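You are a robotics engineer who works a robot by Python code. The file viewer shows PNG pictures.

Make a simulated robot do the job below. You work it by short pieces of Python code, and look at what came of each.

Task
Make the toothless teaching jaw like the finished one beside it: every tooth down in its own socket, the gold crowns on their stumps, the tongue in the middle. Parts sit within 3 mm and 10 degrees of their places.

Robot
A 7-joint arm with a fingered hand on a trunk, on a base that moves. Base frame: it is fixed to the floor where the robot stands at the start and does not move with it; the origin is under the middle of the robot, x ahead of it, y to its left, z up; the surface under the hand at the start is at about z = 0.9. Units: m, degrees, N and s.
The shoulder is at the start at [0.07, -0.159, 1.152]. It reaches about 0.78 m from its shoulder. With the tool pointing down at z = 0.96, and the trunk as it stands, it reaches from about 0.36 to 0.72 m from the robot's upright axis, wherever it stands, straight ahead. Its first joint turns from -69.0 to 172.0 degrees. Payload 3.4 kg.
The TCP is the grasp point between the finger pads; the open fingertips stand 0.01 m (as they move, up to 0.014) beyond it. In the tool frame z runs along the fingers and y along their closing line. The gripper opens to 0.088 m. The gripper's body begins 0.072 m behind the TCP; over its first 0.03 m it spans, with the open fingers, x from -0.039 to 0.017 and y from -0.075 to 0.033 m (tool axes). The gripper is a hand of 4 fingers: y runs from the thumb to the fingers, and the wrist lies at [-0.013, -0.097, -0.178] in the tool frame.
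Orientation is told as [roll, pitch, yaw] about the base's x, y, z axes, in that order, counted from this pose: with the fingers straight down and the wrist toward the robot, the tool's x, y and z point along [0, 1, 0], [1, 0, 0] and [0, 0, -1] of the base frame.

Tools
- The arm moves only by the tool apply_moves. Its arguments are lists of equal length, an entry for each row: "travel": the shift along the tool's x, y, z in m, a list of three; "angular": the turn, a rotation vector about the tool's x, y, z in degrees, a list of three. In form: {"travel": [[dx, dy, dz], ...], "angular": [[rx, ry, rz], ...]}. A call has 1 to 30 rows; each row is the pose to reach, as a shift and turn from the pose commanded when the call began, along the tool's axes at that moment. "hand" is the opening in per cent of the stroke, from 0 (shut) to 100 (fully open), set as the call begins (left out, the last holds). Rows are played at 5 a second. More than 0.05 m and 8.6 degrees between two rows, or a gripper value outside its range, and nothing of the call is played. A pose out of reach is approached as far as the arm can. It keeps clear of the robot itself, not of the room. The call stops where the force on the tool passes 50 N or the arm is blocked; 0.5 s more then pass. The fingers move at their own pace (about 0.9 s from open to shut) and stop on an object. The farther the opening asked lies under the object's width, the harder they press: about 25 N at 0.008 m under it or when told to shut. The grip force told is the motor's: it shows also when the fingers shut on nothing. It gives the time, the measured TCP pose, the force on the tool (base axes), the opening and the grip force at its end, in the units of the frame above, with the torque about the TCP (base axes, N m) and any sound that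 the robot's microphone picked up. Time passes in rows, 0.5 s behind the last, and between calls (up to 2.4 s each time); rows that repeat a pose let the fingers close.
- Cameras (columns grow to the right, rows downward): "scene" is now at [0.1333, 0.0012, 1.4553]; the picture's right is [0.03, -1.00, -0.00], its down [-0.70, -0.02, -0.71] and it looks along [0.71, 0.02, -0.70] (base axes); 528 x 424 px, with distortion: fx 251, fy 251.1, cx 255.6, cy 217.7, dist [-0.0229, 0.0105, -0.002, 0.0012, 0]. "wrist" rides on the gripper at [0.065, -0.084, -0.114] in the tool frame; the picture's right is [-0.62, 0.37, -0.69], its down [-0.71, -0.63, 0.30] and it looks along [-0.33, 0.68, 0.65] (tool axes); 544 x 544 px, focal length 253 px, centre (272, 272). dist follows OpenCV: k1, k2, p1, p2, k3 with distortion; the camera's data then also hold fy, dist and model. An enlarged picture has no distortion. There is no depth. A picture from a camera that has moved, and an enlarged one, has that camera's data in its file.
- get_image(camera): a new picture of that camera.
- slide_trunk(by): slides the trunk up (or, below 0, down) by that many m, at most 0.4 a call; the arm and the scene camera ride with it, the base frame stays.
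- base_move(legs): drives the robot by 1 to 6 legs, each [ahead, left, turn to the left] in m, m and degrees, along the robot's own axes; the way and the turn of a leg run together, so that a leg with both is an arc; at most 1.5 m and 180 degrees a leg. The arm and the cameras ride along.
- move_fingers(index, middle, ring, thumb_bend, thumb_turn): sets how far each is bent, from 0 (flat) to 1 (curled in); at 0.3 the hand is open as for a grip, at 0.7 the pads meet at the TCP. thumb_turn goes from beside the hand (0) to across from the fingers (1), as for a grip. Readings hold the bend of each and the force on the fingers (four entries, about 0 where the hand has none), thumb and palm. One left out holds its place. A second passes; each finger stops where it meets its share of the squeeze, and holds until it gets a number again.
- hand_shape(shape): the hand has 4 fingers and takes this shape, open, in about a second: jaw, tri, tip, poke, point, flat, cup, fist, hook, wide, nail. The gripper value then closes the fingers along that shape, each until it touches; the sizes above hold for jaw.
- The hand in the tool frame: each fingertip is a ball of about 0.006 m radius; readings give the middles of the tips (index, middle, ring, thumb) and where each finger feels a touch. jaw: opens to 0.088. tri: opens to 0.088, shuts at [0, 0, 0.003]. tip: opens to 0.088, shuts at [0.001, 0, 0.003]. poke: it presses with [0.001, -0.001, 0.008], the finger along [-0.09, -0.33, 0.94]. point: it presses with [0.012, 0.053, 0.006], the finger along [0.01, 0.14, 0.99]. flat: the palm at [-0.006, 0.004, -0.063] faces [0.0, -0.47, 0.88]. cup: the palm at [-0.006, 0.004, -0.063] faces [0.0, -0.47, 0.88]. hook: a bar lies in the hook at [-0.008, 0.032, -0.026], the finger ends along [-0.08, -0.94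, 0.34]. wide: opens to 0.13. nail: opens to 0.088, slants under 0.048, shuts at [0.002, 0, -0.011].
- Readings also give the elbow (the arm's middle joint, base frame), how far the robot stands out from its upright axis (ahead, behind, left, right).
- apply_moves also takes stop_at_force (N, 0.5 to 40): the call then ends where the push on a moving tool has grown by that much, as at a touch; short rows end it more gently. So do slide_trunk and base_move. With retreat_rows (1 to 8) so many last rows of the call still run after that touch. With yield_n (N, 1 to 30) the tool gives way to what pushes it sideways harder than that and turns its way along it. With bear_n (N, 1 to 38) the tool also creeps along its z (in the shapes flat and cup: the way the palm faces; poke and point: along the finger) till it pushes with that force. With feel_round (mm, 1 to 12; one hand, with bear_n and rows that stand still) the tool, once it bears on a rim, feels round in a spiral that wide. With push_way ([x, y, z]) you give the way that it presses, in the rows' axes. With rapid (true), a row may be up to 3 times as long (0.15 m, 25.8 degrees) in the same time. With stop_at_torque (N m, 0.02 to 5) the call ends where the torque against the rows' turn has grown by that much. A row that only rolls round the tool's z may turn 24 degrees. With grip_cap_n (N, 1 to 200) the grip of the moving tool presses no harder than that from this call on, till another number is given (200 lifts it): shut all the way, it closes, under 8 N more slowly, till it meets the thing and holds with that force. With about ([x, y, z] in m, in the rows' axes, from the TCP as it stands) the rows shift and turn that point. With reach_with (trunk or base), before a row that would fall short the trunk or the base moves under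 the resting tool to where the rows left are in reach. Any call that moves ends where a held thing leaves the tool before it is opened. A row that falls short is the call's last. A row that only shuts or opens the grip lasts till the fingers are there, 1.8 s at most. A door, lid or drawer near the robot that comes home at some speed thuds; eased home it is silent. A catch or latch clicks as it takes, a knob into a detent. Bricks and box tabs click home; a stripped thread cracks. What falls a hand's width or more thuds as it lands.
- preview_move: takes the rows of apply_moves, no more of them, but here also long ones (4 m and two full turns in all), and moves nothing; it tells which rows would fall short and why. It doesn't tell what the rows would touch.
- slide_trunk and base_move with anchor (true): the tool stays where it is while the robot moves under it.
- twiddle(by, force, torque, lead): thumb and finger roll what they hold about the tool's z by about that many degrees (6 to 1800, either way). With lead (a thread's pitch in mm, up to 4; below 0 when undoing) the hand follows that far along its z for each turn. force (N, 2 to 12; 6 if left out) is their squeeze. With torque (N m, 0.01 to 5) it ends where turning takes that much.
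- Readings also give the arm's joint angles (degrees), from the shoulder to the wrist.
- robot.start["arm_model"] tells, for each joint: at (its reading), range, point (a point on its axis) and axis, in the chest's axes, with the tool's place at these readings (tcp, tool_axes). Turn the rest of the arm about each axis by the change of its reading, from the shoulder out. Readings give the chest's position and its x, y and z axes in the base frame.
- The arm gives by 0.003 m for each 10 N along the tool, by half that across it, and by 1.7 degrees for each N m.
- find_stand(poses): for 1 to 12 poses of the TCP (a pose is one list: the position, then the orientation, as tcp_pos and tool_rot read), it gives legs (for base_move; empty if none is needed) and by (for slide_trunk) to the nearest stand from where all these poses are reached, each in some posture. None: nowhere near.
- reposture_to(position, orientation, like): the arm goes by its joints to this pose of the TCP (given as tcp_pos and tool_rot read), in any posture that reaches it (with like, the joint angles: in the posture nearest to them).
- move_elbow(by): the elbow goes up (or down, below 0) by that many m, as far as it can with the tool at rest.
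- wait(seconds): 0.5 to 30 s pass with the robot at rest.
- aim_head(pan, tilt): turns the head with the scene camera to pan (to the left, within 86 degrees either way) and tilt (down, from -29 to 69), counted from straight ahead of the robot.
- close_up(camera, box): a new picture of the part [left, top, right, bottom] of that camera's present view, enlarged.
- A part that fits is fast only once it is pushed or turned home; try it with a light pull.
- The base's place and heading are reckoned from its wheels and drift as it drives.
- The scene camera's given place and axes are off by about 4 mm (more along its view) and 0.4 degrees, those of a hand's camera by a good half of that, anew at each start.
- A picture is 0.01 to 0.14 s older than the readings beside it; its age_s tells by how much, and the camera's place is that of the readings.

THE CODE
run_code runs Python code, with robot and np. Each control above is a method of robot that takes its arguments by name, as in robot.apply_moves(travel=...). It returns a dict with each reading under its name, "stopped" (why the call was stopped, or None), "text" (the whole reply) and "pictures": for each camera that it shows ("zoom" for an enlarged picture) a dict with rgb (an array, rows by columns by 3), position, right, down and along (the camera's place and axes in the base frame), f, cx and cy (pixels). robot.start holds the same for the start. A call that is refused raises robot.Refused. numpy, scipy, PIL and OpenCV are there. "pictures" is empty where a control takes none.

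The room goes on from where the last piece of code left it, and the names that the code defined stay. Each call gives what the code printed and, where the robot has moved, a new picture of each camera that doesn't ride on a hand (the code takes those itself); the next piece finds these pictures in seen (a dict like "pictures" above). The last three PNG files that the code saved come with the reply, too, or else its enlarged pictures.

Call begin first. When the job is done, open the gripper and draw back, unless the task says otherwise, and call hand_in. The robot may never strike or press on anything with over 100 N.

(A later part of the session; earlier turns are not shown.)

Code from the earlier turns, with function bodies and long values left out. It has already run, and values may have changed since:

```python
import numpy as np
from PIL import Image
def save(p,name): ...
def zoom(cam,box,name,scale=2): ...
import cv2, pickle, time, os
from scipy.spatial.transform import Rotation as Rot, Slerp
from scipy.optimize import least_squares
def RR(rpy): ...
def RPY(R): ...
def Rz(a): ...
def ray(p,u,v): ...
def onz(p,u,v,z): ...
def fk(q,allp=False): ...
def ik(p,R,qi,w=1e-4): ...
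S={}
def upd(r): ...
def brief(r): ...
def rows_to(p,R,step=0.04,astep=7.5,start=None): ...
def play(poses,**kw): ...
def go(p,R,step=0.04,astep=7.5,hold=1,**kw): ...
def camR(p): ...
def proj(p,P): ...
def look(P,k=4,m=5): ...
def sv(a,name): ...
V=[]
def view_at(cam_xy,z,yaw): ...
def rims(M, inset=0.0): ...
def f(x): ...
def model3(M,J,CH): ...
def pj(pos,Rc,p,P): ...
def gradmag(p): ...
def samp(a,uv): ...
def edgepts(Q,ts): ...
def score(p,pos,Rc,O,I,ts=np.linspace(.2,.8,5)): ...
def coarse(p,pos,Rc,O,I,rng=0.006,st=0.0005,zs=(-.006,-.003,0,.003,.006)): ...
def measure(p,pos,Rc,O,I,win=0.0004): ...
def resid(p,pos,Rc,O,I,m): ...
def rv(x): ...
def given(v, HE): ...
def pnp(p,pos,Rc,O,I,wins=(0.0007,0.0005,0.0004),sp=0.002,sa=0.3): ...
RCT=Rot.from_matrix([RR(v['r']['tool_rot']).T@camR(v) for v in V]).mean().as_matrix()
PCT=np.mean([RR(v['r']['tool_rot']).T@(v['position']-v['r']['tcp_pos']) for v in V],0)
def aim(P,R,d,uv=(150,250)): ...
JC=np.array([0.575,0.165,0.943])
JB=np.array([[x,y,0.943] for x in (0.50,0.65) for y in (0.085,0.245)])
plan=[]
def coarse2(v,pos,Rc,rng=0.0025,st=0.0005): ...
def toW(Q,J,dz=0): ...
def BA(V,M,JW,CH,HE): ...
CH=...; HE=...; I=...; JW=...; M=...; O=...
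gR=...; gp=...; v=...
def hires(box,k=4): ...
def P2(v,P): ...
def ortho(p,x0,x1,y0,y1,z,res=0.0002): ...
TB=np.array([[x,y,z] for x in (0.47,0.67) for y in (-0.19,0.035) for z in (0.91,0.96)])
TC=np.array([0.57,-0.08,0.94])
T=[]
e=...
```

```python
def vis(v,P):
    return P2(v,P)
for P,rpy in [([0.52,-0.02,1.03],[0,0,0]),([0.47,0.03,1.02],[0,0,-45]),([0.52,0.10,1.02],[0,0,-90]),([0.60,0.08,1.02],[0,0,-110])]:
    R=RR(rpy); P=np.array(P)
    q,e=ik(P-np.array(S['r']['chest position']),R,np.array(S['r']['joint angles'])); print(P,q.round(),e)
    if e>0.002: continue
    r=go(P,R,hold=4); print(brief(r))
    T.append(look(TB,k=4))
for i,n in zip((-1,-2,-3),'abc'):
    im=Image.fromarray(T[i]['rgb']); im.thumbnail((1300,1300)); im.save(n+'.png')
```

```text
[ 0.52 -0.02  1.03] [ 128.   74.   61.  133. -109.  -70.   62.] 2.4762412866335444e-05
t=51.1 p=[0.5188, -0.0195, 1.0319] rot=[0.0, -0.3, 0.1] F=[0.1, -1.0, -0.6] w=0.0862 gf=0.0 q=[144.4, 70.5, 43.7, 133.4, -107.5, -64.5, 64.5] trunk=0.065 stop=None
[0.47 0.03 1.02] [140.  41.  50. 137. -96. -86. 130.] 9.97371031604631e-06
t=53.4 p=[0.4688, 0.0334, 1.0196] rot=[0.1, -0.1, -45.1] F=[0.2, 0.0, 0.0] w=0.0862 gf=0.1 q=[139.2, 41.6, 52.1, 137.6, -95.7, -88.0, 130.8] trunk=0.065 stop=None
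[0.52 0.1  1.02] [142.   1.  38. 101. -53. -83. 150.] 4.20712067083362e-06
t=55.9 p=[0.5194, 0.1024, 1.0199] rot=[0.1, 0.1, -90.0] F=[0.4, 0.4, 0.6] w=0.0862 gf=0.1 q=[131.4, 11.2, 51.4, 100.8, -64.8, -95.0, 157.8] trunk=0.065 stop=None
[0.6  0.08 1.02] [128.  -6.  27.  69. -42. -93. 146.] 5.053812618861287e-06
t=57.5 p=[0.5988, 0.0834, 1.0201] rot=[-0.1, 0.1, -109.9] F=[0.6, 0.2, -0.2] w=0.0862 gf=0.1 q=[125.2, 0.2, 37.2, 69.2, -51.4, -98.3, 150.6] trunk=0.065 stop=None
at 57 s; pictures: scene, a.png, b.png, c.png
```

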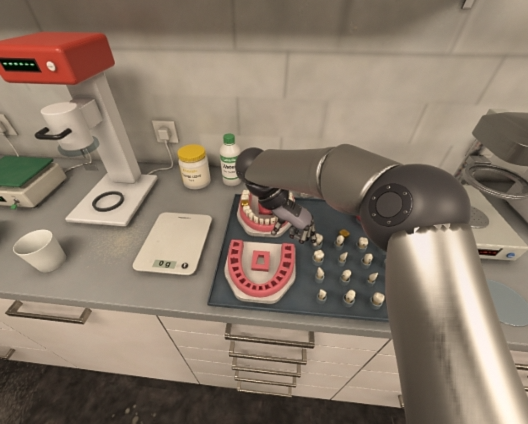

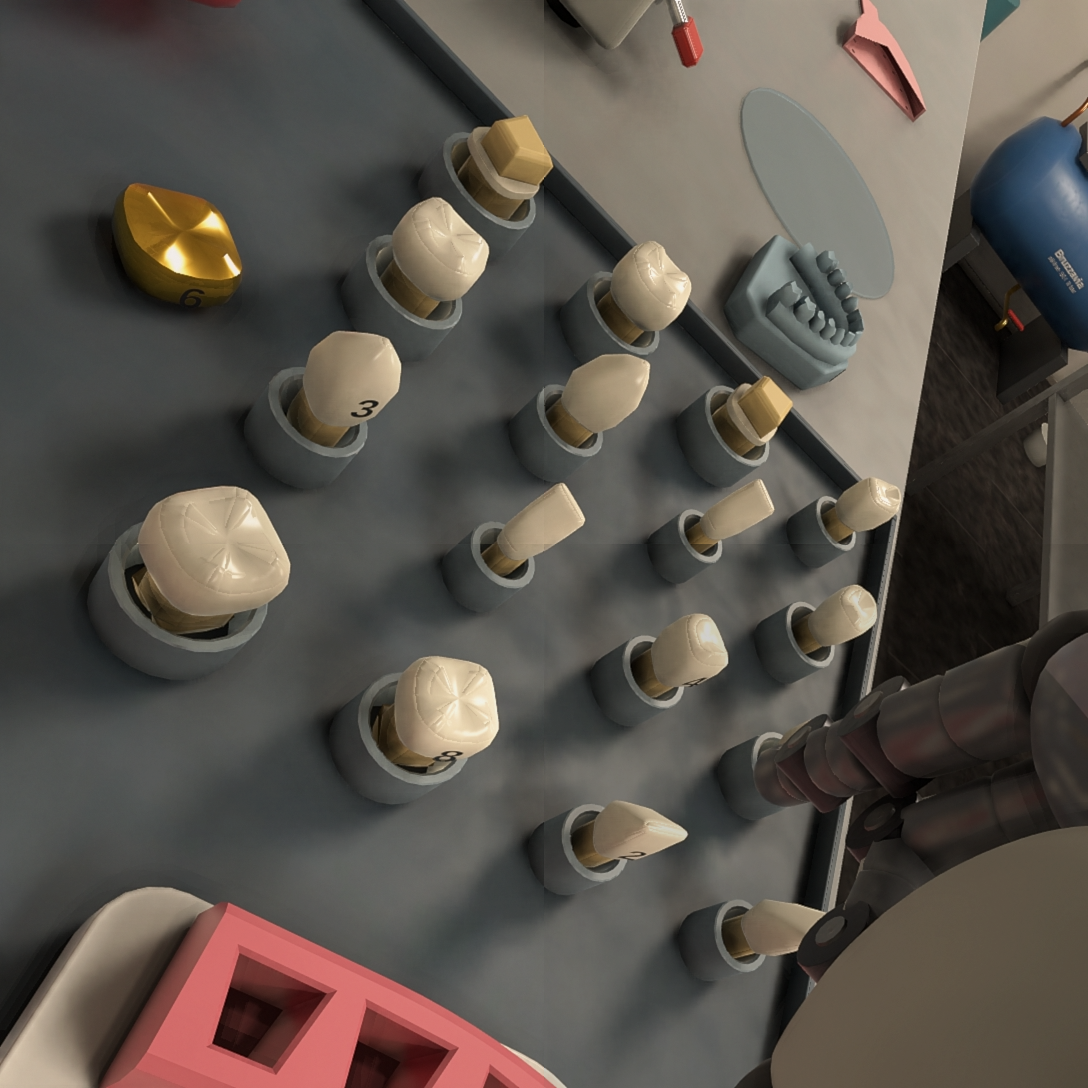

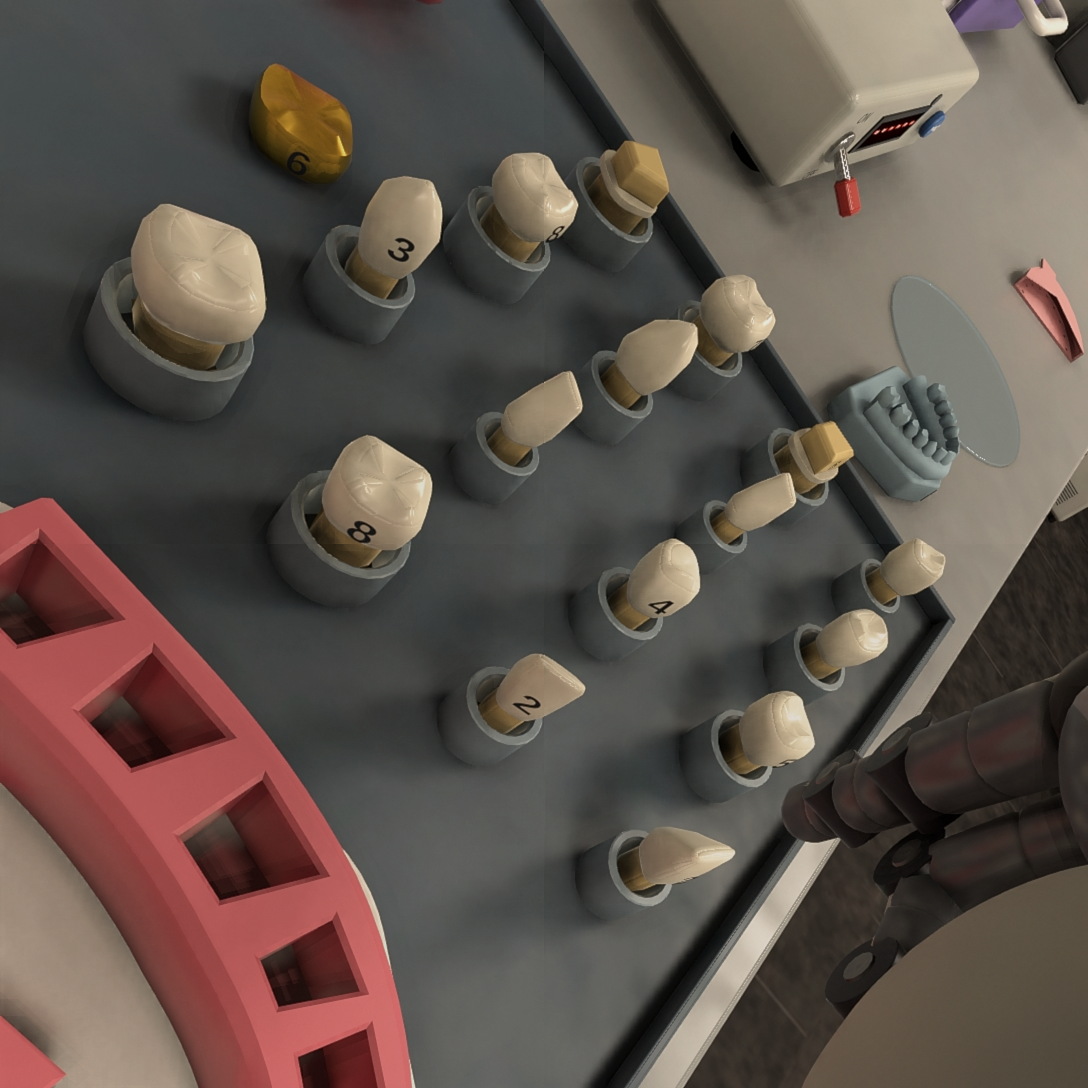

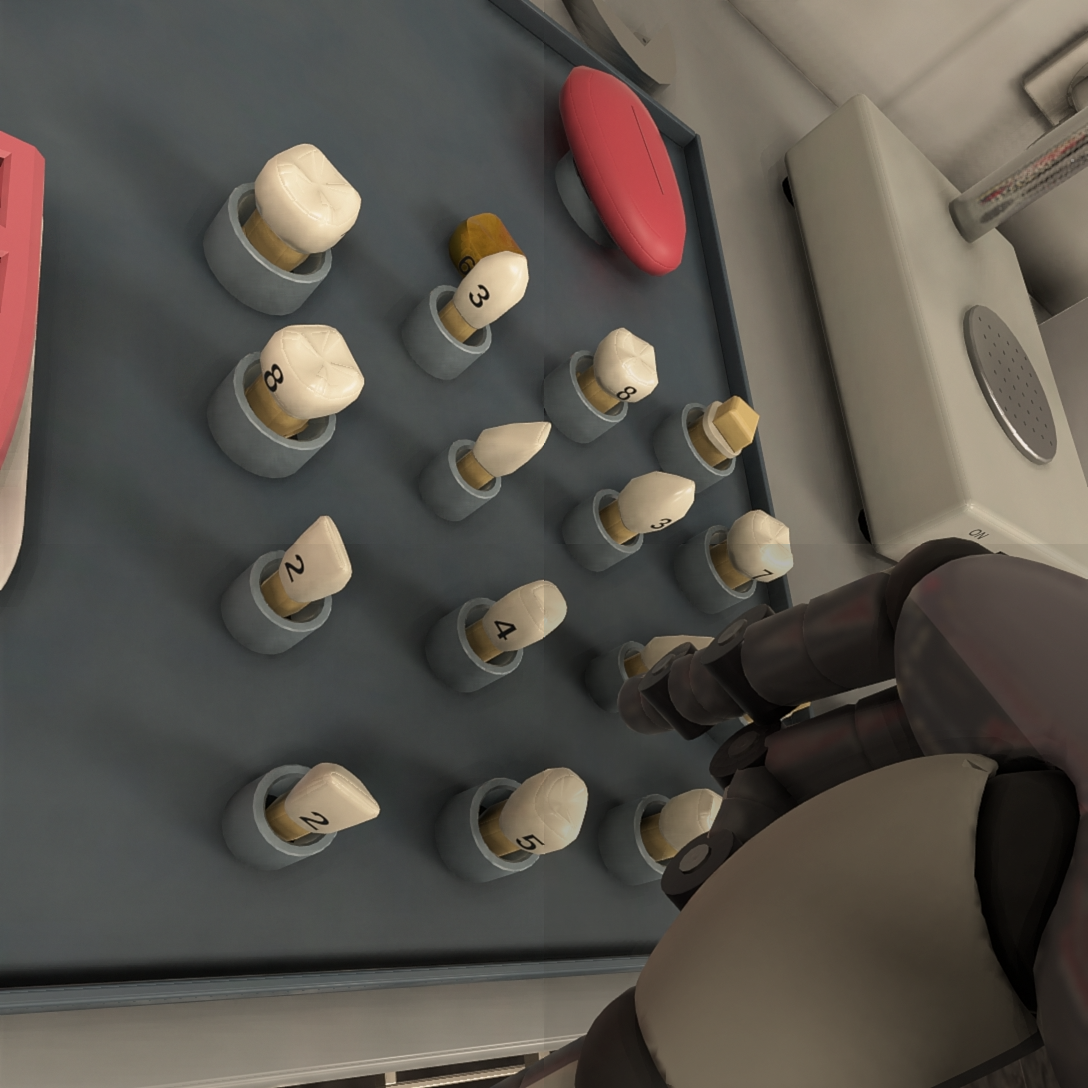

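```python
NAMES=[r_+str(c) for r_ in 'ABCD' for c in range(1,5)]
TYPE=dict(zip(NAMES,[7,3,8,6, 8,1,3,7, 2,4,1,6, 2,5,5,4]))
YAW0=dict(zip(NAMES,[42,-55,-3,55, -55,62,0,-12, -78,-58,50,-10, -42,-32,62,35]))
cpx=dict(zip(NAMES,[(264,86),(547,97),(825,130),(1106,150),(250,333),(527,354),(806,380),(1080,399),(232,586),(508,608),(785,630),(1067,651),(212,838),(488,855),(765,880),(1042,903)]))
rpx={1:44,2:49,3:54,4:53,5:59,6:74,7:70,8:65}
c0=T[0]['pos']; CUP={}
for n in NAMES:
    u,v_=cpx[n]; P=np.array([0.68-v_*0.0002,0.05-u*0.0002,0.95]); k=(c0[2]-0.925)/(c0[2]-0.95)
    CUP[n]=np.r_[(c0+(P-c0)*k)[:2],rpx[TYPE[n]]*0.0002*k]
ZR=0.925
th=np.linspace(0,2*np.pi,40,endpoint=False); U=np.c_[np.cos(th),np.sin(th),0*th]
def circ(c,z,dr=0): return np.r_[c[:2],z]+U*(c[2]+dr)
def cscore(v,pos,Rc,c,z):
    gx,gy=gradmag(v); tot=0
    for dr in (0,-0.002):
        uv=pj(pos,Rc,v,circ(c,z,dr)); d=np.roll(uv,-1,0)-np.roll(uv,1,0); n=np.c_[-d[:,1],d[:,0]]; n/=np.linalg.norm(n,axis=1)[:,None]
        g=np.linalg.norm(samp(gx,uv)*n[:,:1]+samp(gy,uv)*n[:,1:],axis=1); tot+=np.minimum(g,0.08).sum()
    return tot
from scipy.optimize import minimize
def nm(f,x0,st):
    x0=np.array(x0,float); return minimize(f,x0,method='Nelder-Mead',options=dict(initial_simplex=np.vstack([x0,x0+np.diag(st)]),xatol=2e-5,fatol=1e-3)).x
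for z in (0.922,0.923,0.924,0.925,0.926,0.927,0.928): print(z,sum(cscore(v,v['pos'],v['Rc'],CUP[n],z) for v in T for n in NAMES))
for it in range(3):
    for n in NAMES:
        CUP[n]=nm(lambda c:-sum(cscore(v,v['pos'],v['Rc'],c,ZR) for v in T),CUP[n],[.0007,.0007,.0003])
    ZR=nm(lambda z:-sum(cscore(v,v['pos'],v['Rc'],CUP[n],z[0]) for v in T for n in NAMES),[ZR],[.0005])[0]
    for v in T:
        gp,gR=given(v,HE)
        x=nm(lambda x:-sum(cscore(v,gp+x,gR,CUP[n],ZR) for n in NAMES)+0.3*np.sum((x/0.0005)**2),v['pos']-gp,[.0005]*3); v['pos']=gp+x
        if it==2: print(x*1000)
    print(ZR)
for n in NAMES: print(n,TYPE[n],CUP[n])
def draw(v,polys,name=None,box=None,sc=1,cols=None,closed=True):
    im=np.ascontiguousarray(v['rgb']).copy(); o=np.zeros(2)
    if box is not None:
        b=[int(x) for x in box]; b[0]=max(b[0],0); b[1]=max(b[1],0); im=im[b[1]:b[3],b[0]:b[2]]; o=np.array(b[:2])
    im=cv2.resize(im,None,fx=sc,fy=sc,interpolation=cv2.INTER_CUBIC)
    for i,q in enumerate(polys):
        cv2.polylines(im,[np.round(((q-o)*sc-0.5)*16).astype(np.int32)],closed,cols[i] if cols else (0,255,0),1,cv2.LINE_AA,4)
    if name: sv(im,name)
    return im
v=T[5]; draw(v,[P2(v,circ(CUP[n],ZR)) for n in NAMES],'a.png')
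```

```text
0.922 395.638139914224
0.923 411.1016359323314
0.924 425.79615035416583
0.925 437.948714242341
0.926 441.0333839405805
0.927 429.47389235765064
0.928 411.8533115472779
0.925
0.924999988555908
[-0.227   0.0101  0.2422]
[-0.601  -0.3937 -0.289 ]
[ 0.9442 -0.6714  0.1142]
[ 1.2332 -0.248  -0.0765]
[ 1.0717 -1.2043  0.1209]
[ 0.2847 -0.3065 -0.6796]
[ 1.314  -0.7339 -0.1034]
[ 0.1887  0.2273 -0.0927]
0.924999988555908
A1 7 [0.6736 0.0043 0.0154]
A2 3 [ 0.6689 -0.0571  0.0121]
A3 8 [ 0.6642 -0.1191  0.0144]
A4 6 [ 0.6593 -0.1807  0.0163]
B1 8 [0.6181 0.0087 0.0144]
B2 1 [ 0.6135 -0.0519  0.009 ]
B3 3 [ 0.6086 -0.1147  0.0121]
B4 7 [ 0.6038 -0.1764  0.0154]
C1 2 [0.5626 0.0131 0.0109]
C2 4 [ 0.5576 -0.0485  0.0119]
C3 1 [ 0.553  -0.1103  0.0097]
C4 6 [ 0.5482 -0.1721  0.0163]
D1 2 [0.508  0.0185 0.0095]
D2 5 [ 0.5021 -0.0441  0.013 ]
D3 5 [ 0.4973 -0.106   0.013 ]
D4 4 [ 0.4924 -0.1678  0.0118]
at 57 s; pictures: a.png
```

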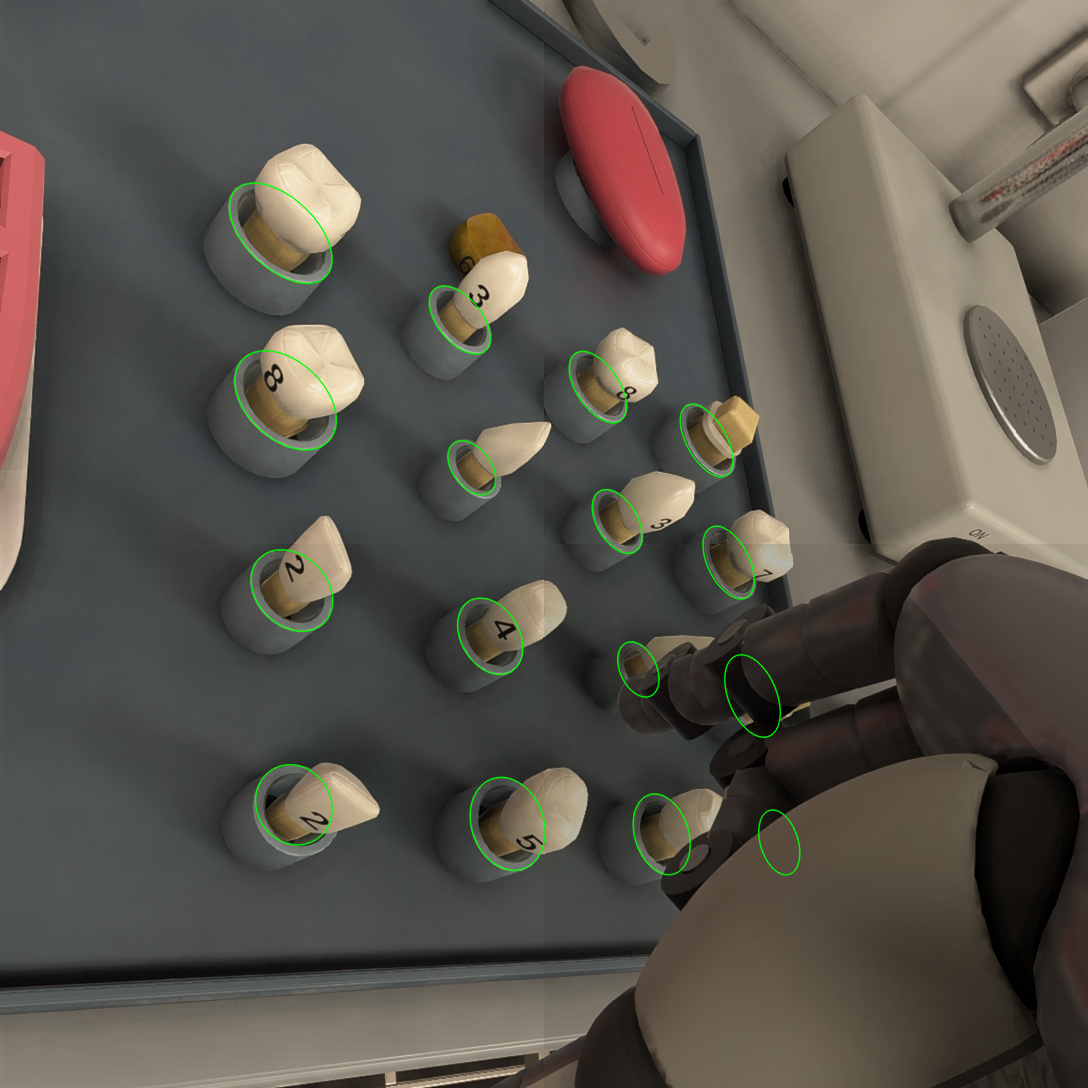

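```python
RC={1:.0097,2:.0109,3:.0121,4:.0119,5:.013,6:.0163,7:.0154,8:.0144}
IJ={n:('ABCD'.index(n[0]),int(n[1])-1) for n in NAMES}
def grid(g,n):
    i,j=IJ[n]; p=np.array([g[0],g[1],g[2]])+Rot.from_euler('xyz',[g[6]*1000,g[7]*1000,g[3]*1000],degrees=True).as_matrix()@np.array([-(i-1.5)*g[4],-(j-1.5)*g[5],0]); return p
G=np.array([0.583,-0.0815,0.9255,-4.5e-3,0.0557,0.0618,-0.2e-3,0])
def gs(v,pos,Rc,g): 
    t=0
    for n in NAMES:
        p=grid(g,n); t+=cscore(v,pos,Rc,np.r_[p[:2],RC[TYPE[n]]],p[2])
    return t
for it in range(3):
    G=nm(lambda g:-sum(gs(v,v['pos'],v['Rc'],g) for v in T),G,[.0004,.0004,.0004,.0002,.0002,.0002,.0002,.0002]); 
    for v in T:
        gp,gR=given(v,HE)
        x0=np.r_[v['pos']-gp,Rot.from_matrix(v['Rc']@gR.T).as_rotvec()]
        x=nm(lambda x:-gs(v,gp+x[:3],rv(x[3:])@gR,G)+0.3*np.sum((x[:3]/0.0005)**2)+0.3*np.sum((x[3:]/0.001)**2),x0,[.0004]*3+[.001]*3); v['pos']=gp+x[:3]; v['Rc']=rv(x[3:])@gR
        if it==2: print(x*1000)
    print(G*1000)
CP={n:grid(G,n) for n in NAMES}
def upright(v,P,half=0.028,res=0.0001,up=(0,0,1)):
    # virtual camera at the same place, looking at P, world up = picture up
    P=np.array(P,float); a=P-v['pos']; d=np.linalg.norm(a); a/=d; rt=np.cross(a,up); rt/=np.linalg.norm(rt); dn=np.cross(a,rt)
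    n=int(round(2*half/res)); s=(np.arange(n)+.5)*res-half
    Gd=P+s[None,:,None]*rt+s[:,None,None]*dn
    uv=(P2(v,Gd)-0.5).astype(np.float32)
    return dict(rgb=cv2.remap(np.asarray(v['rgb']),uv[...,0],uv[...,1],cv2.INTER_CUBIC),pos=v['pos'],Rc=np.array([rt,dn,a]).T,f=d/res,cx=n/2,cy=n/2)
def tile(ims,nc):
    ims=list(ims)
    while len(ims)%nc: ims.append(np.zeros_like(ims[0]))
    return np.concatenate([np.concatenate(ims[i:i+nc],1) for i in range(0,len(ims),nc)],0)
sv(tile([upright(v,CP[n]+[0,0,.015],0.028,0.00015)['rgb'] for n in ('B2','C1') for v in T],4),'a.png')
sv(tile([upright(v,CP[n]+[0,0,.015],0.028,0.00015)['rgb'] for n in ('C4','A4') for v in T],4),'b.png')
```

```text
[583.0714 -81.6011 925.0913  -4.5     55.7823  61.8459  -0.2541   0.0151]
[583.0594 -81.5793 925.1112  -4.4992  55.7949  61.8371  -0.2755   0.0201]
[-0.1838  0.0122  0.2255  0.063   0.2791 -0.1695]
[-0.6691 -0.233  -0.1656 -0.2364  0.504   0.5718]
[ 0.7144 -0.4863 -0.0101 -0.6452 -0.6445 -0.1703]
[ 0.9926 -0.1457 -0.1681 -0.0983 -0.9636 -0.5488]
[ 0.898  -1.0095  0.0065 -0.7561 -0.5686 -0.0252]
[ 0.2822 -0.2978 -0.5897  0.3786  0.3908  0.2142]
[ 0.9313 -0.2714  0.2042 -0.4956 -0.5167  0.9635]
[ 0.2344  0.431   0.199   0.0775 -0.1817 -0.1958]
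[583.0594 -81.5793 925.1112  -4.4992  55.7949  61.8371  -0.2755   0.0201]
at 57 s; pictures: a.png, b.png
```

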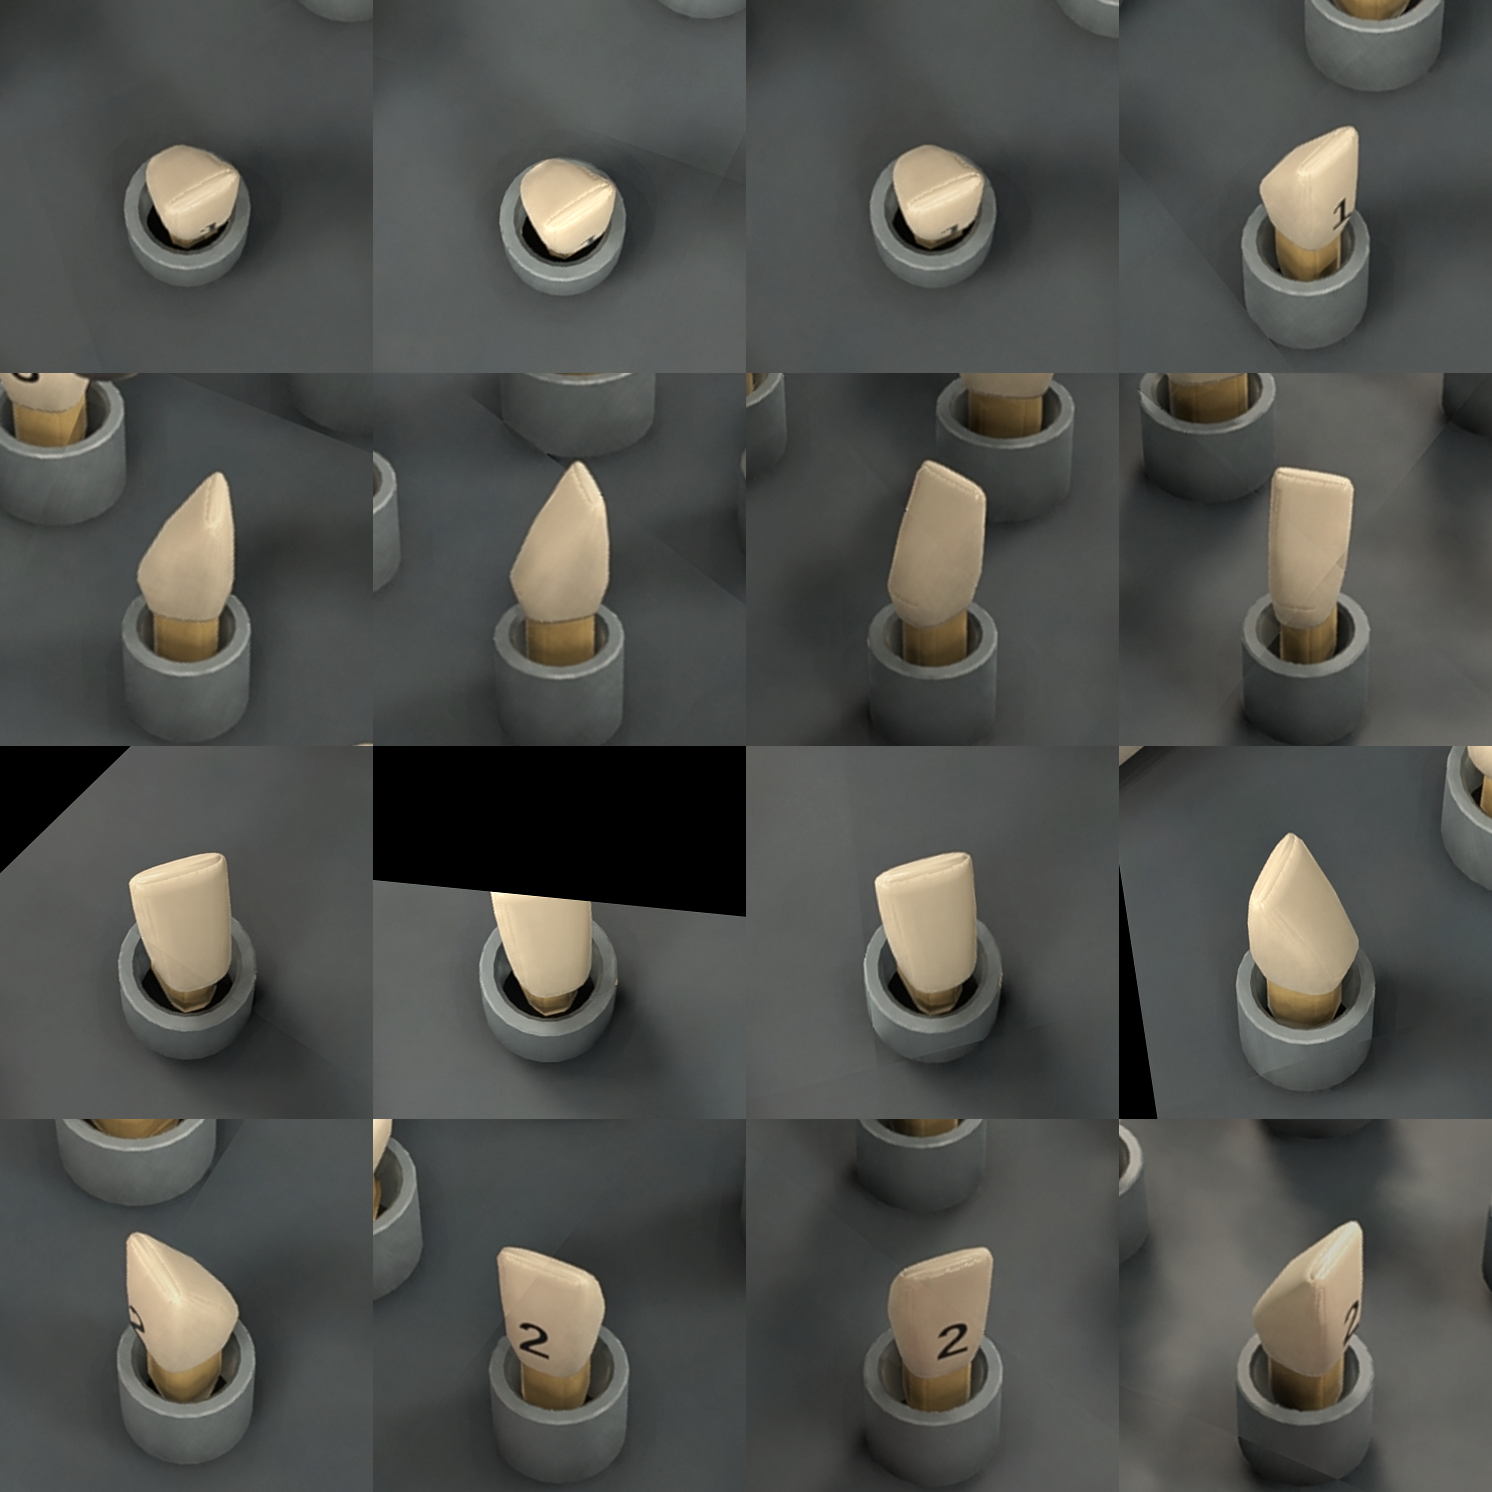

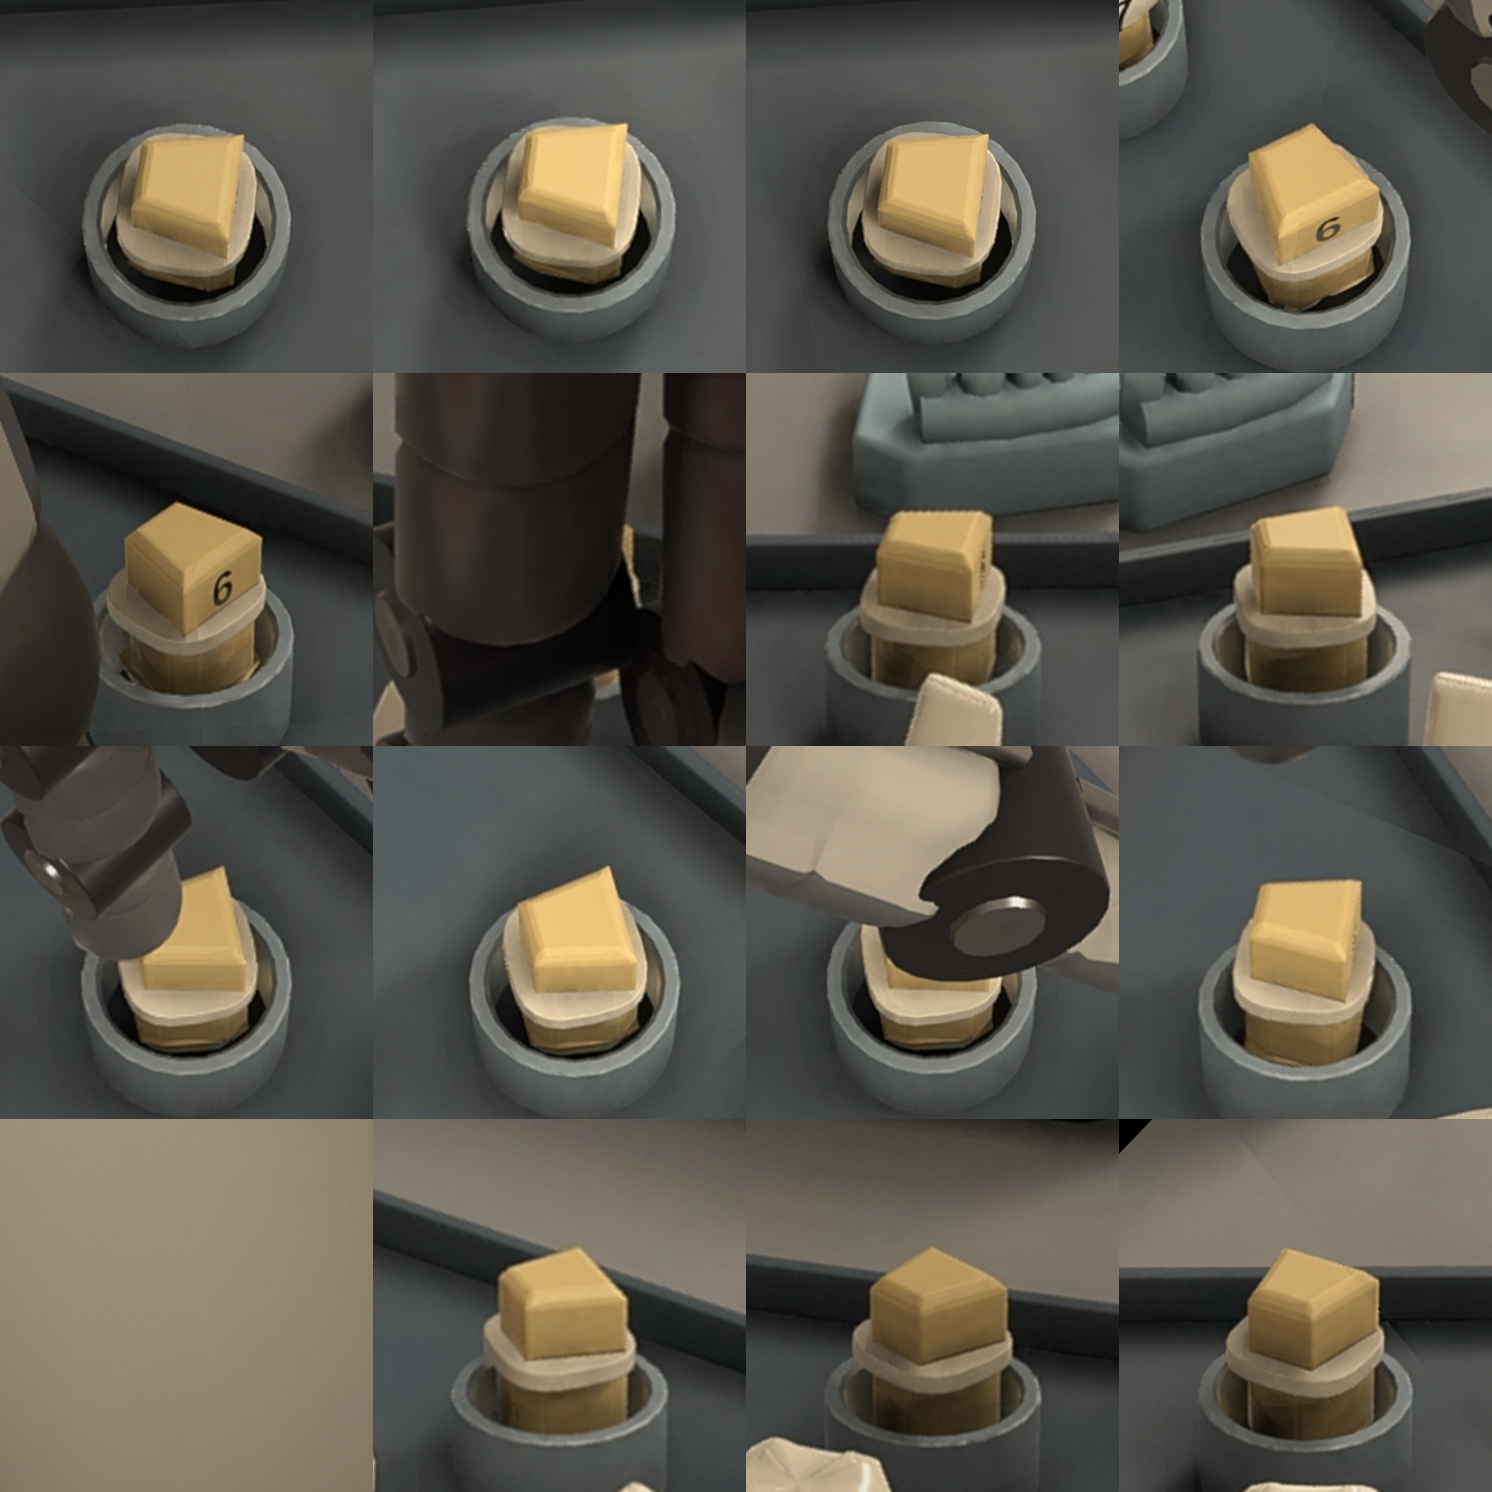

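```python
HANDP=np.array([(191,417),(193,393),(222,368),(262,351),(276,328),(279,308),(290,296),(286,284),(270,279),(271,259),(308,241),(338,231),(350,225),(400,236),(470,276),(505,311),(544,300),(544,544),(456,544),(444,460),(446,425),(418,404),(378,366),(302,392),(272,397),(252,414),(217,422),(205,428)],np.float32)
def tofull(v,uv): return (uv-[v['cx'],v['cy']])*252.6/v['f']+272
def fromfull(v,uv): return (uv-272)*v['f']/252.6+[v['cx'],v['cy']]
def crownness(v):
    if 'cn' not in v:
        a=cv2.GaussianBlur(np.asarray(v['rgb']).astype(np.float32),(0,0),0.7); R_,G_,B_=a[...,0],a[...,1],a[...,2]
        sg=lambda x:1/(1+np.exp(-np.clip(x,-30,30)))
        c=sg((R_-B_-18)/3)*sg((R_-100)/6)*sg((B_/(R_+1)-0.56)/0.02)*sg((G_/(R_+1)-0.72)/0.02)
        ok=np.ones(c.shape,np.uint8); cv2.fillPoly(ok,[fromfull(v,HANDP).astype(np.int32)],0)
        v['cn']=c.astype(np.float32); v['ok']=ok.astype(np.float32)
    return v['cn'],v['ok']
FR=np.array([0,.1,.22,.36,.52,.68,.84,.94,1.0]); NA=28; ph=np.linspace(0,2*np.pi,NA,endpoint=False)
def crownV(s):
    # s: H,n,taper, xc[9],a[9],b[9] in mm; frame: x lingual, z up from crown base
    H,n,t=s[:3]; xc,a,b=s[3:].reshape(3,-1)
    cx=np.sign(np.cos(ph))*np.abs(np.cos(ph))**(2/n); cy=np.sign(np.sin(ph))*np.abs(np.sin(ph))**(2/n)
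    X=xc[:,None]+a[:,None]*cx; Y=b[:,None]*cy*(1-t*cx); Z=FR[:,None]*H+0*X
    return np.stack([X,Y,Z],-1).reshape(-1,3)/1000
def hull(uv):
    h=cv2.convexHull(uv.astype(np.float32),returnPoints=False)[:,0]; return uv[h]
def hnorm(h):
    d=np.roll(h,-1,0)-h; L=np.linalg.norm(d,axis=1); n=np.c_[d[:,1],-d[:,0]]/np.maximum(L,1e-9)[:,None]
    if ((h-h.mean(0))*n).sum()<0: n=-n
    return n,L
def sdist(h,q):
    n,L=hnorm(h); k=L>1e-4; return (q@n[k].T-(h[k]*n[k]).sum(1)).max(1)
def hsamples(h,N=60):
    n,L=hnorm(h); c=np.r_[0,np.cumsum(L)]; s=(np.arange(N)+.5)/N*c[-1]; i=np.searchsorted(c,s)-1
    return h[i]+(np.roll(h,-1,0)-h)[i]*((s-c[i])/L[i])[:,None],n[i]
def silmeas(v,Pw,win,N=60,img=None):
    cn,ok=crownness(v)
    if img is not None: cn=img
    h=hull(P2(v,Pw)); q,n=hsamples(h,N); ppm=v['f']/np.linalg.norm(Pw.mean(0)-v['pos'])
    w=win*ppm; ss=np.arange(-w-4,w+4.01,0.5); uv=q[:,None]+ss[None,:,None]*n[:,None]
    c=samp(cn,uv); good=samp(ok,uv).min(1)>0.99
    k=6; cs=np.cumsum(np.pad(c,((0,0),(1,0))),1); idx=np.arange(k,len(ss)-k+1)
    g=((cs[:,idx]-cs[:,idx-k])-(cs[:,idx+k]-cs[:,idx]))/k; sp=ss[idx]-0.25
    i=(g-0.15*np.abs(sp)/w).argmax(1); gm=g[np.arange(N),i]; good&=(gm>0.5)&(i>0)&(i<len(idx)-1)
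    return (q+sp[i][:,None]*n)[good],ppm
def toothW(Vm,t):  # t: x,y,z,yaw
    return Vm@Rz(t[3]).T+t[:3]
def shape0(k):
    H={1:24,2:24,3:25,4:21,5:20,6:18,7:18,8:17}[k]; a={1:7,2:7.7,3:9,4:9,5:10,6:12.5,7:12,8:11.3}[k]; b={1:6,2:6.7,3:8,4:8,5:8.5,6:13,7:12.5,8:11}[k]
    if k<=2: pa=np.array([.8,.92,1,.95,.8,.6,.36,.2,.1]); pb=np.array([.7,.78,.85,.9,.97,1,1,1,.95]); xc=-2*FR
    elif k==3: pa=np.array([.8,.92,1,1,.9,.7,.45,.25,.05]); pb=np.array([.7,.8,.9,.97,1,.95,.7,.35,.05]); xc=-1*FR
    else: pa=pb=np.array([.78,.88,.96,1,1,.98,.92,.82,.7]); xc=0*FR
    return np.r_[H,3,0.05,xc,a*pa,b*pb]
SH={k:shape0(k) for k in range(1,9)}
TP={n:np.r_[CP[n]+[0,0,0.005],YAW0[n]] for n in NAMES}
def fit_type(k,wins=(0.003,0.002,0.0012,0.0008)):
    ns=[n for n in NAMES if TYPE[n]==k]; s0=shape0(k)
    x=np.r_[SH[k],(TP[ns[0]][2]-CP[ns[0]][2])*1000,np.concatenate([np.r_[(TP[n][:2]-CP[n][:2])*1000,TP[n][3]] for n in ns])]
    def un(x): return x[:30],[np.r_[CP[n]+np.r_[x[31+3*i:33+3*i],x[30]]/1000,x[33+3*i]] for i,n in enumerate(ns)]
    for win in wins:
        s,tp=un(x); Vm=crownV(s); ms=[(i,v,*silmeas(v,toothW(Vm,tp[i]),win)) for i in range(2) for v in T]; ms=[m for m in ms if len(m[2])>5]
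        def f(x):
            s,tp=un(x); Vm=crownV(s); W=[toothW(Vm,t) for t in tp]
            out=[sdist(hull(P2(v,W[i])),q)/ppm*1000/0.15 for i,v,q,ppm in ms]
            pr=s[3:].reshape(3,-1); sl=np.diff(pr,axis=1)/np.diff(FR*s[0]); 
            out+=[np.diff(sl,axis=1).ravel()/0.25,(s[3:]-s0[3:])/1.5,x[[31,32,34,35]]/0.15]
            return np.concatenate(out)
        r_=least_squares(f,x,loss='soft_l1',max_nfev=12,diff_step=None,x_scale='jac'); x=r_.x
    SH[k],tp=un(x)
    for n,t in zip(ns,tp): TP[n]=t
    print(k,'med err mm',np.median(np.abs(r_.fun[:-50]))*.15,'base',x[30].round(1),x[31:].round(2),SH[k][:3].round(2)); print(SH[k][3:].reshape(3,-1).round(1))
t0=time.time()
for k in (1,2,3,4,5,7,8): fit_type(k)
print(time.time()-t0)
def over(v,Pw,c,half=0.022,res=0.00015,extra=()):
    u=upright(v,c,half,res); return draw(u,[hull(P2(u,Pw))]+[hull(P2(u,e)) for e in extra])
sv(tile([over(T[j],toothW(crownV(SH[TYPE[n]]),TP[n]),TP[n][:3]+[0,0,.01],0.02,0.00017) for j in (0,3,6) for n in NAMES if TYPE[n]!=6],7),'a.png')
```

```text
code18:17: RuntimeWarning: overflow encountered in power
  cx=np.sign(np.cos(ph))*np.abs(np.cos(ph))**(2/n); cy=np.sign(np.sin(ph))*np.abs(np.sin(ph))**(2/n)
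code18:17: RuntimeWarning: divide by zero encountered in power
  cx=np.sign(np.cos(ph))*np.abs(np.cos(ph))**(2/n); cy=np.sign(np.sin(ph))*np.abs(np.sin(ph))**(2/n)
code18:17: RuntimeWarning: invalid value encountered in multiply
  cx=np.sign(np.cos(ph))*np.abs(np.cos(ph))**(2/n); cy=np.sign(np.sin(ph))*np.abs(np.sin(ph))**(2/n)
code18:18: RuntimeWarning: invalid value encountered in multiply
  X=xc[:,None]+a[:,None]*cx; Y=b[:,None]*cy*(1-t*cx); Z=FR[:,None]*H+0*X
code18:42: RuntimeWarning: invalid value encountered in matmul
  return Vm@Rz(t[3]).T+t[:3]
code10:26: RuntimeWarning: invalid value encountered in matmul
  X=(P-pos)@Rc
Traceback (most recent call last):
  File "code18", line 68, in <module>
    for k in (1,2,3,4,5,7,8): fit_type(k)
                              ~~~~~~~~^^^
  File "code18", line 63, in fit_type
    r_=least_squares(f,x,loss='soft_l1',max_nfev=12,diff_step=None,x_scale='jac'); x=r_.x
  File "code18", line 59, in f
    out=[sdist(hull(P2(v,W[i])),q)/ppm*1000/0.15 for i,v,q,ppm in ms]
         ~~~~~^^^^^^^^^^^^^^^^^^^^
  File "code18", line 27, in sdist
    n,L=hnorm(h); k=L>1e-4; return (q@n[k].T-(h[k]*n[k]).sum(1)).max(1)
                                   ~~~~~~~~~~~~~~~~~~~~~~~~~~~~~~~~~^^^
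ValueError: zero-size array to reduction operation maximum which has no identity
at 57 s; pictures: none, as the robot has not moved
```

```python
def fit_type(k,wins=(0.003,0.002,0.0012,0.0008),views=None):
    ns=[n for n in NAMES if TYPE[n]==k]; s0=shape0(k)
    x=np.r_[SH[k],(TP[ns[0]][2]-CP[ns[0]][2])*1000,np.concatenate([np.r_[(TP[n][:2]-CP[n][:2])*1000,TP[n][3]] for n in ns])]
    def un(x): return x[:30],[np.r_[CP[n]+np.r_[x[31+3*i:33+3*i],x[30]]/1000,x[33+3*i]] for i,n in enumerate(ns)]
    lo=np.full(37,-np.inf); hi=-lo; lo[1]=1.8; hi[1]=6; xs=np.ones(37); xs[2]=.1; xs[[33,36]]=5
    for win in wins:
        s,tp=un(x); Vm=crownV(s); ms=[(i,v,*silmeas(v,toothW(Vm,tp[i]),win)) for i in range(2) for v in T]; ms=[m for m in ms if len(m[2])>5]
        def f(x):
            s,tp=un(x); Vm=crownV(s); W=[toothW(Vm,t) for t in tp]
            out=[sdist(hull(P2(v,W[i])),q)/ppm*1000/0.15 for i,v,q,ppm in ms]
            pr=s[3:].reshape(3,-1); sl=np.diff(pr,axis=1)/np.diff(FR*s[0]); 
            out+=[np.diff(sl,axis=1).ravel()/0.25,(s[3:]-s0[3:])/1.5,x[[31,32,34,35]]/0.15]
            return np.concatenate(out)
        r_=least_squares(f,x,loss='soft_l1',max_nfev=15,x_scale=xs,bounds=(lo,hi),jac=lambda x:numjac(f,x,xs*0.01)); x=r_.x
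    SH[k],tp=un(x)
    for n,t in zip(ns,tp): TP[n]=t
    print(k,'med err mm',(np.median(np.abs(r_.fun[:-50]))*.15).round(3),'base',x[30].round(1),x[31:].round(2),SH[k][:3].round(2)); print(SH[k][3:].reshape(3,-1).round(1))
def numjac(f,x,h):
    f0=f(x); return np.stack([(f(x+np.eye(len(x))[i]*h[i])-f0)/h[i] for i in range(len(x))],1)
t0=time.time()
for k in (1,2,3,4,5,7,8): fit_type(k)
print(time.time()-t0)
def over(v,Pw,c,half=0.022,res=0.00015,extra=()):
    u=upright(v,c,half,res); return draw(u,[hull(P2(u,Pw))]+[hull(P2(u,e)) for e in extra])
sv(tile([over(T[j],toothW(crownV(SH[TYPE[n]]),TP[n]),TP[n][:3]+[0,0,.01],0.02,0.00018) for j in (0,3,6) for n in NAMES if TYPE[n]!=6],7),'a.png')
```

```text
1 med err mm 0.058 base 6.5 [-0.07  0.01 55.66 -0.1  -0.03 45.77] [22.08  2.9   0.12]
[[-0.1  0.   0.1 -0.4 -1.2 -2.2 -3.1 -3.7 -3.9]
 [ 5.7  6.5  7.3  6.8  5.9  4.6  3.3  2.2  1.3]
 [ 4.8  5.   5.5  5.5  6.   6.1  6.1  6.   5.3]]
2 med err mm 0.083 base 6.1 [  0.02  -0.02 -73.65  -0.1    0.02 -38.87] [22.56  3.02  0.1 ]
[[-0.   0.1 -0.  -0.6 -1.4 -2.  -3.1 -4.3 -4.2]
 [ 6.5  7.   7.7  7.5  6.7  5.1  3.5  2.8  1.6]
 [ 5.5  6.   6.4  6.6  6.7  7.1  7.2  7.1  7.2]]
3 med err mm 0.087 base 6.6 [ -0.03   0.02 -50.73   0.07   0.03   0.72] [27.22  2.93  0.1 ]
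[[-0.3 -0.1 -0.1 -0.4 -1.1 -1.6 -2.5 -2.7 -2.8]
 [ 7.6  8.3  9.4  9.2  8.6  7.5  5.   2.9  1.7]
 [ 6.4  6.8  7.4  7.8  8.1  7.5  5.6  3.2  1.8]]
4 med err mm 0.08 base 5.8 [  0.05   0.04 -60.12   0.01   0.07  20.07] [19.43  2.99  0.13]
[[-0.3  0.4  0.  -0.1 -0.1 -0.1 -0.1 -0.2 -1.2]
 [ 7.1  7.6  8.8  9.3  9.3  9.4  9.   8.5  7.1]
 [ 5.7  6.6  6.7  7.3  7.4  7.6  7.2  6.9  5.7]]
5 med err mm 0.068 base 5.3 [ -0.01  -0.   -38.85  -0.06   0.06  58.77] [19.8   2.99  0.12]
[[-0.5  0.  -0.4  0.1 -0.1 -0.   0.1 -0.1 -0.3]
 [ 7.6  8.4  9.6 10.7 10.4 10.5  9.9  9.2  8.3]
 [ 6.7  7.5  7.9  8.1  8.4  8.5  7.9  6.4  4.8]]
7 med err mm 0.114 base 6.2 [  0.08   0.24  48.82   0.13   0.12 -11.91] [17.37  3.3   0.04]
[[-0.  -0.3 -0.2 -0.1 -0.1 -0.1 -0.1 -0.4 -0.6]
 [ 9.1 10.8 12.  12.1 11.8 12.1 11.1  9.7  8.7]
 [ 9.9 10.  10.9 11.9 12.2 12.  11.3  9.5  8. ]]
8 med err mm 0.113 base 4.8 [  0.13   0.07  -9.13   0.    -0.03 -65.56] [17.86  3.25  0.04]
[[ 0.6 -0.1 -0.3 -0.1 -0.2 -0.2 -0.2 -0.   0.2]
 [ 8.   9.2 10.5 11.5 11.5 11.1 10.2  8.2  6.8]
 [ 7.2  9.   9.9 10.4 10.4 11.  10.2  7.7  6. ]]
20.705338716506958
at 57 s; pictures: a.png
```

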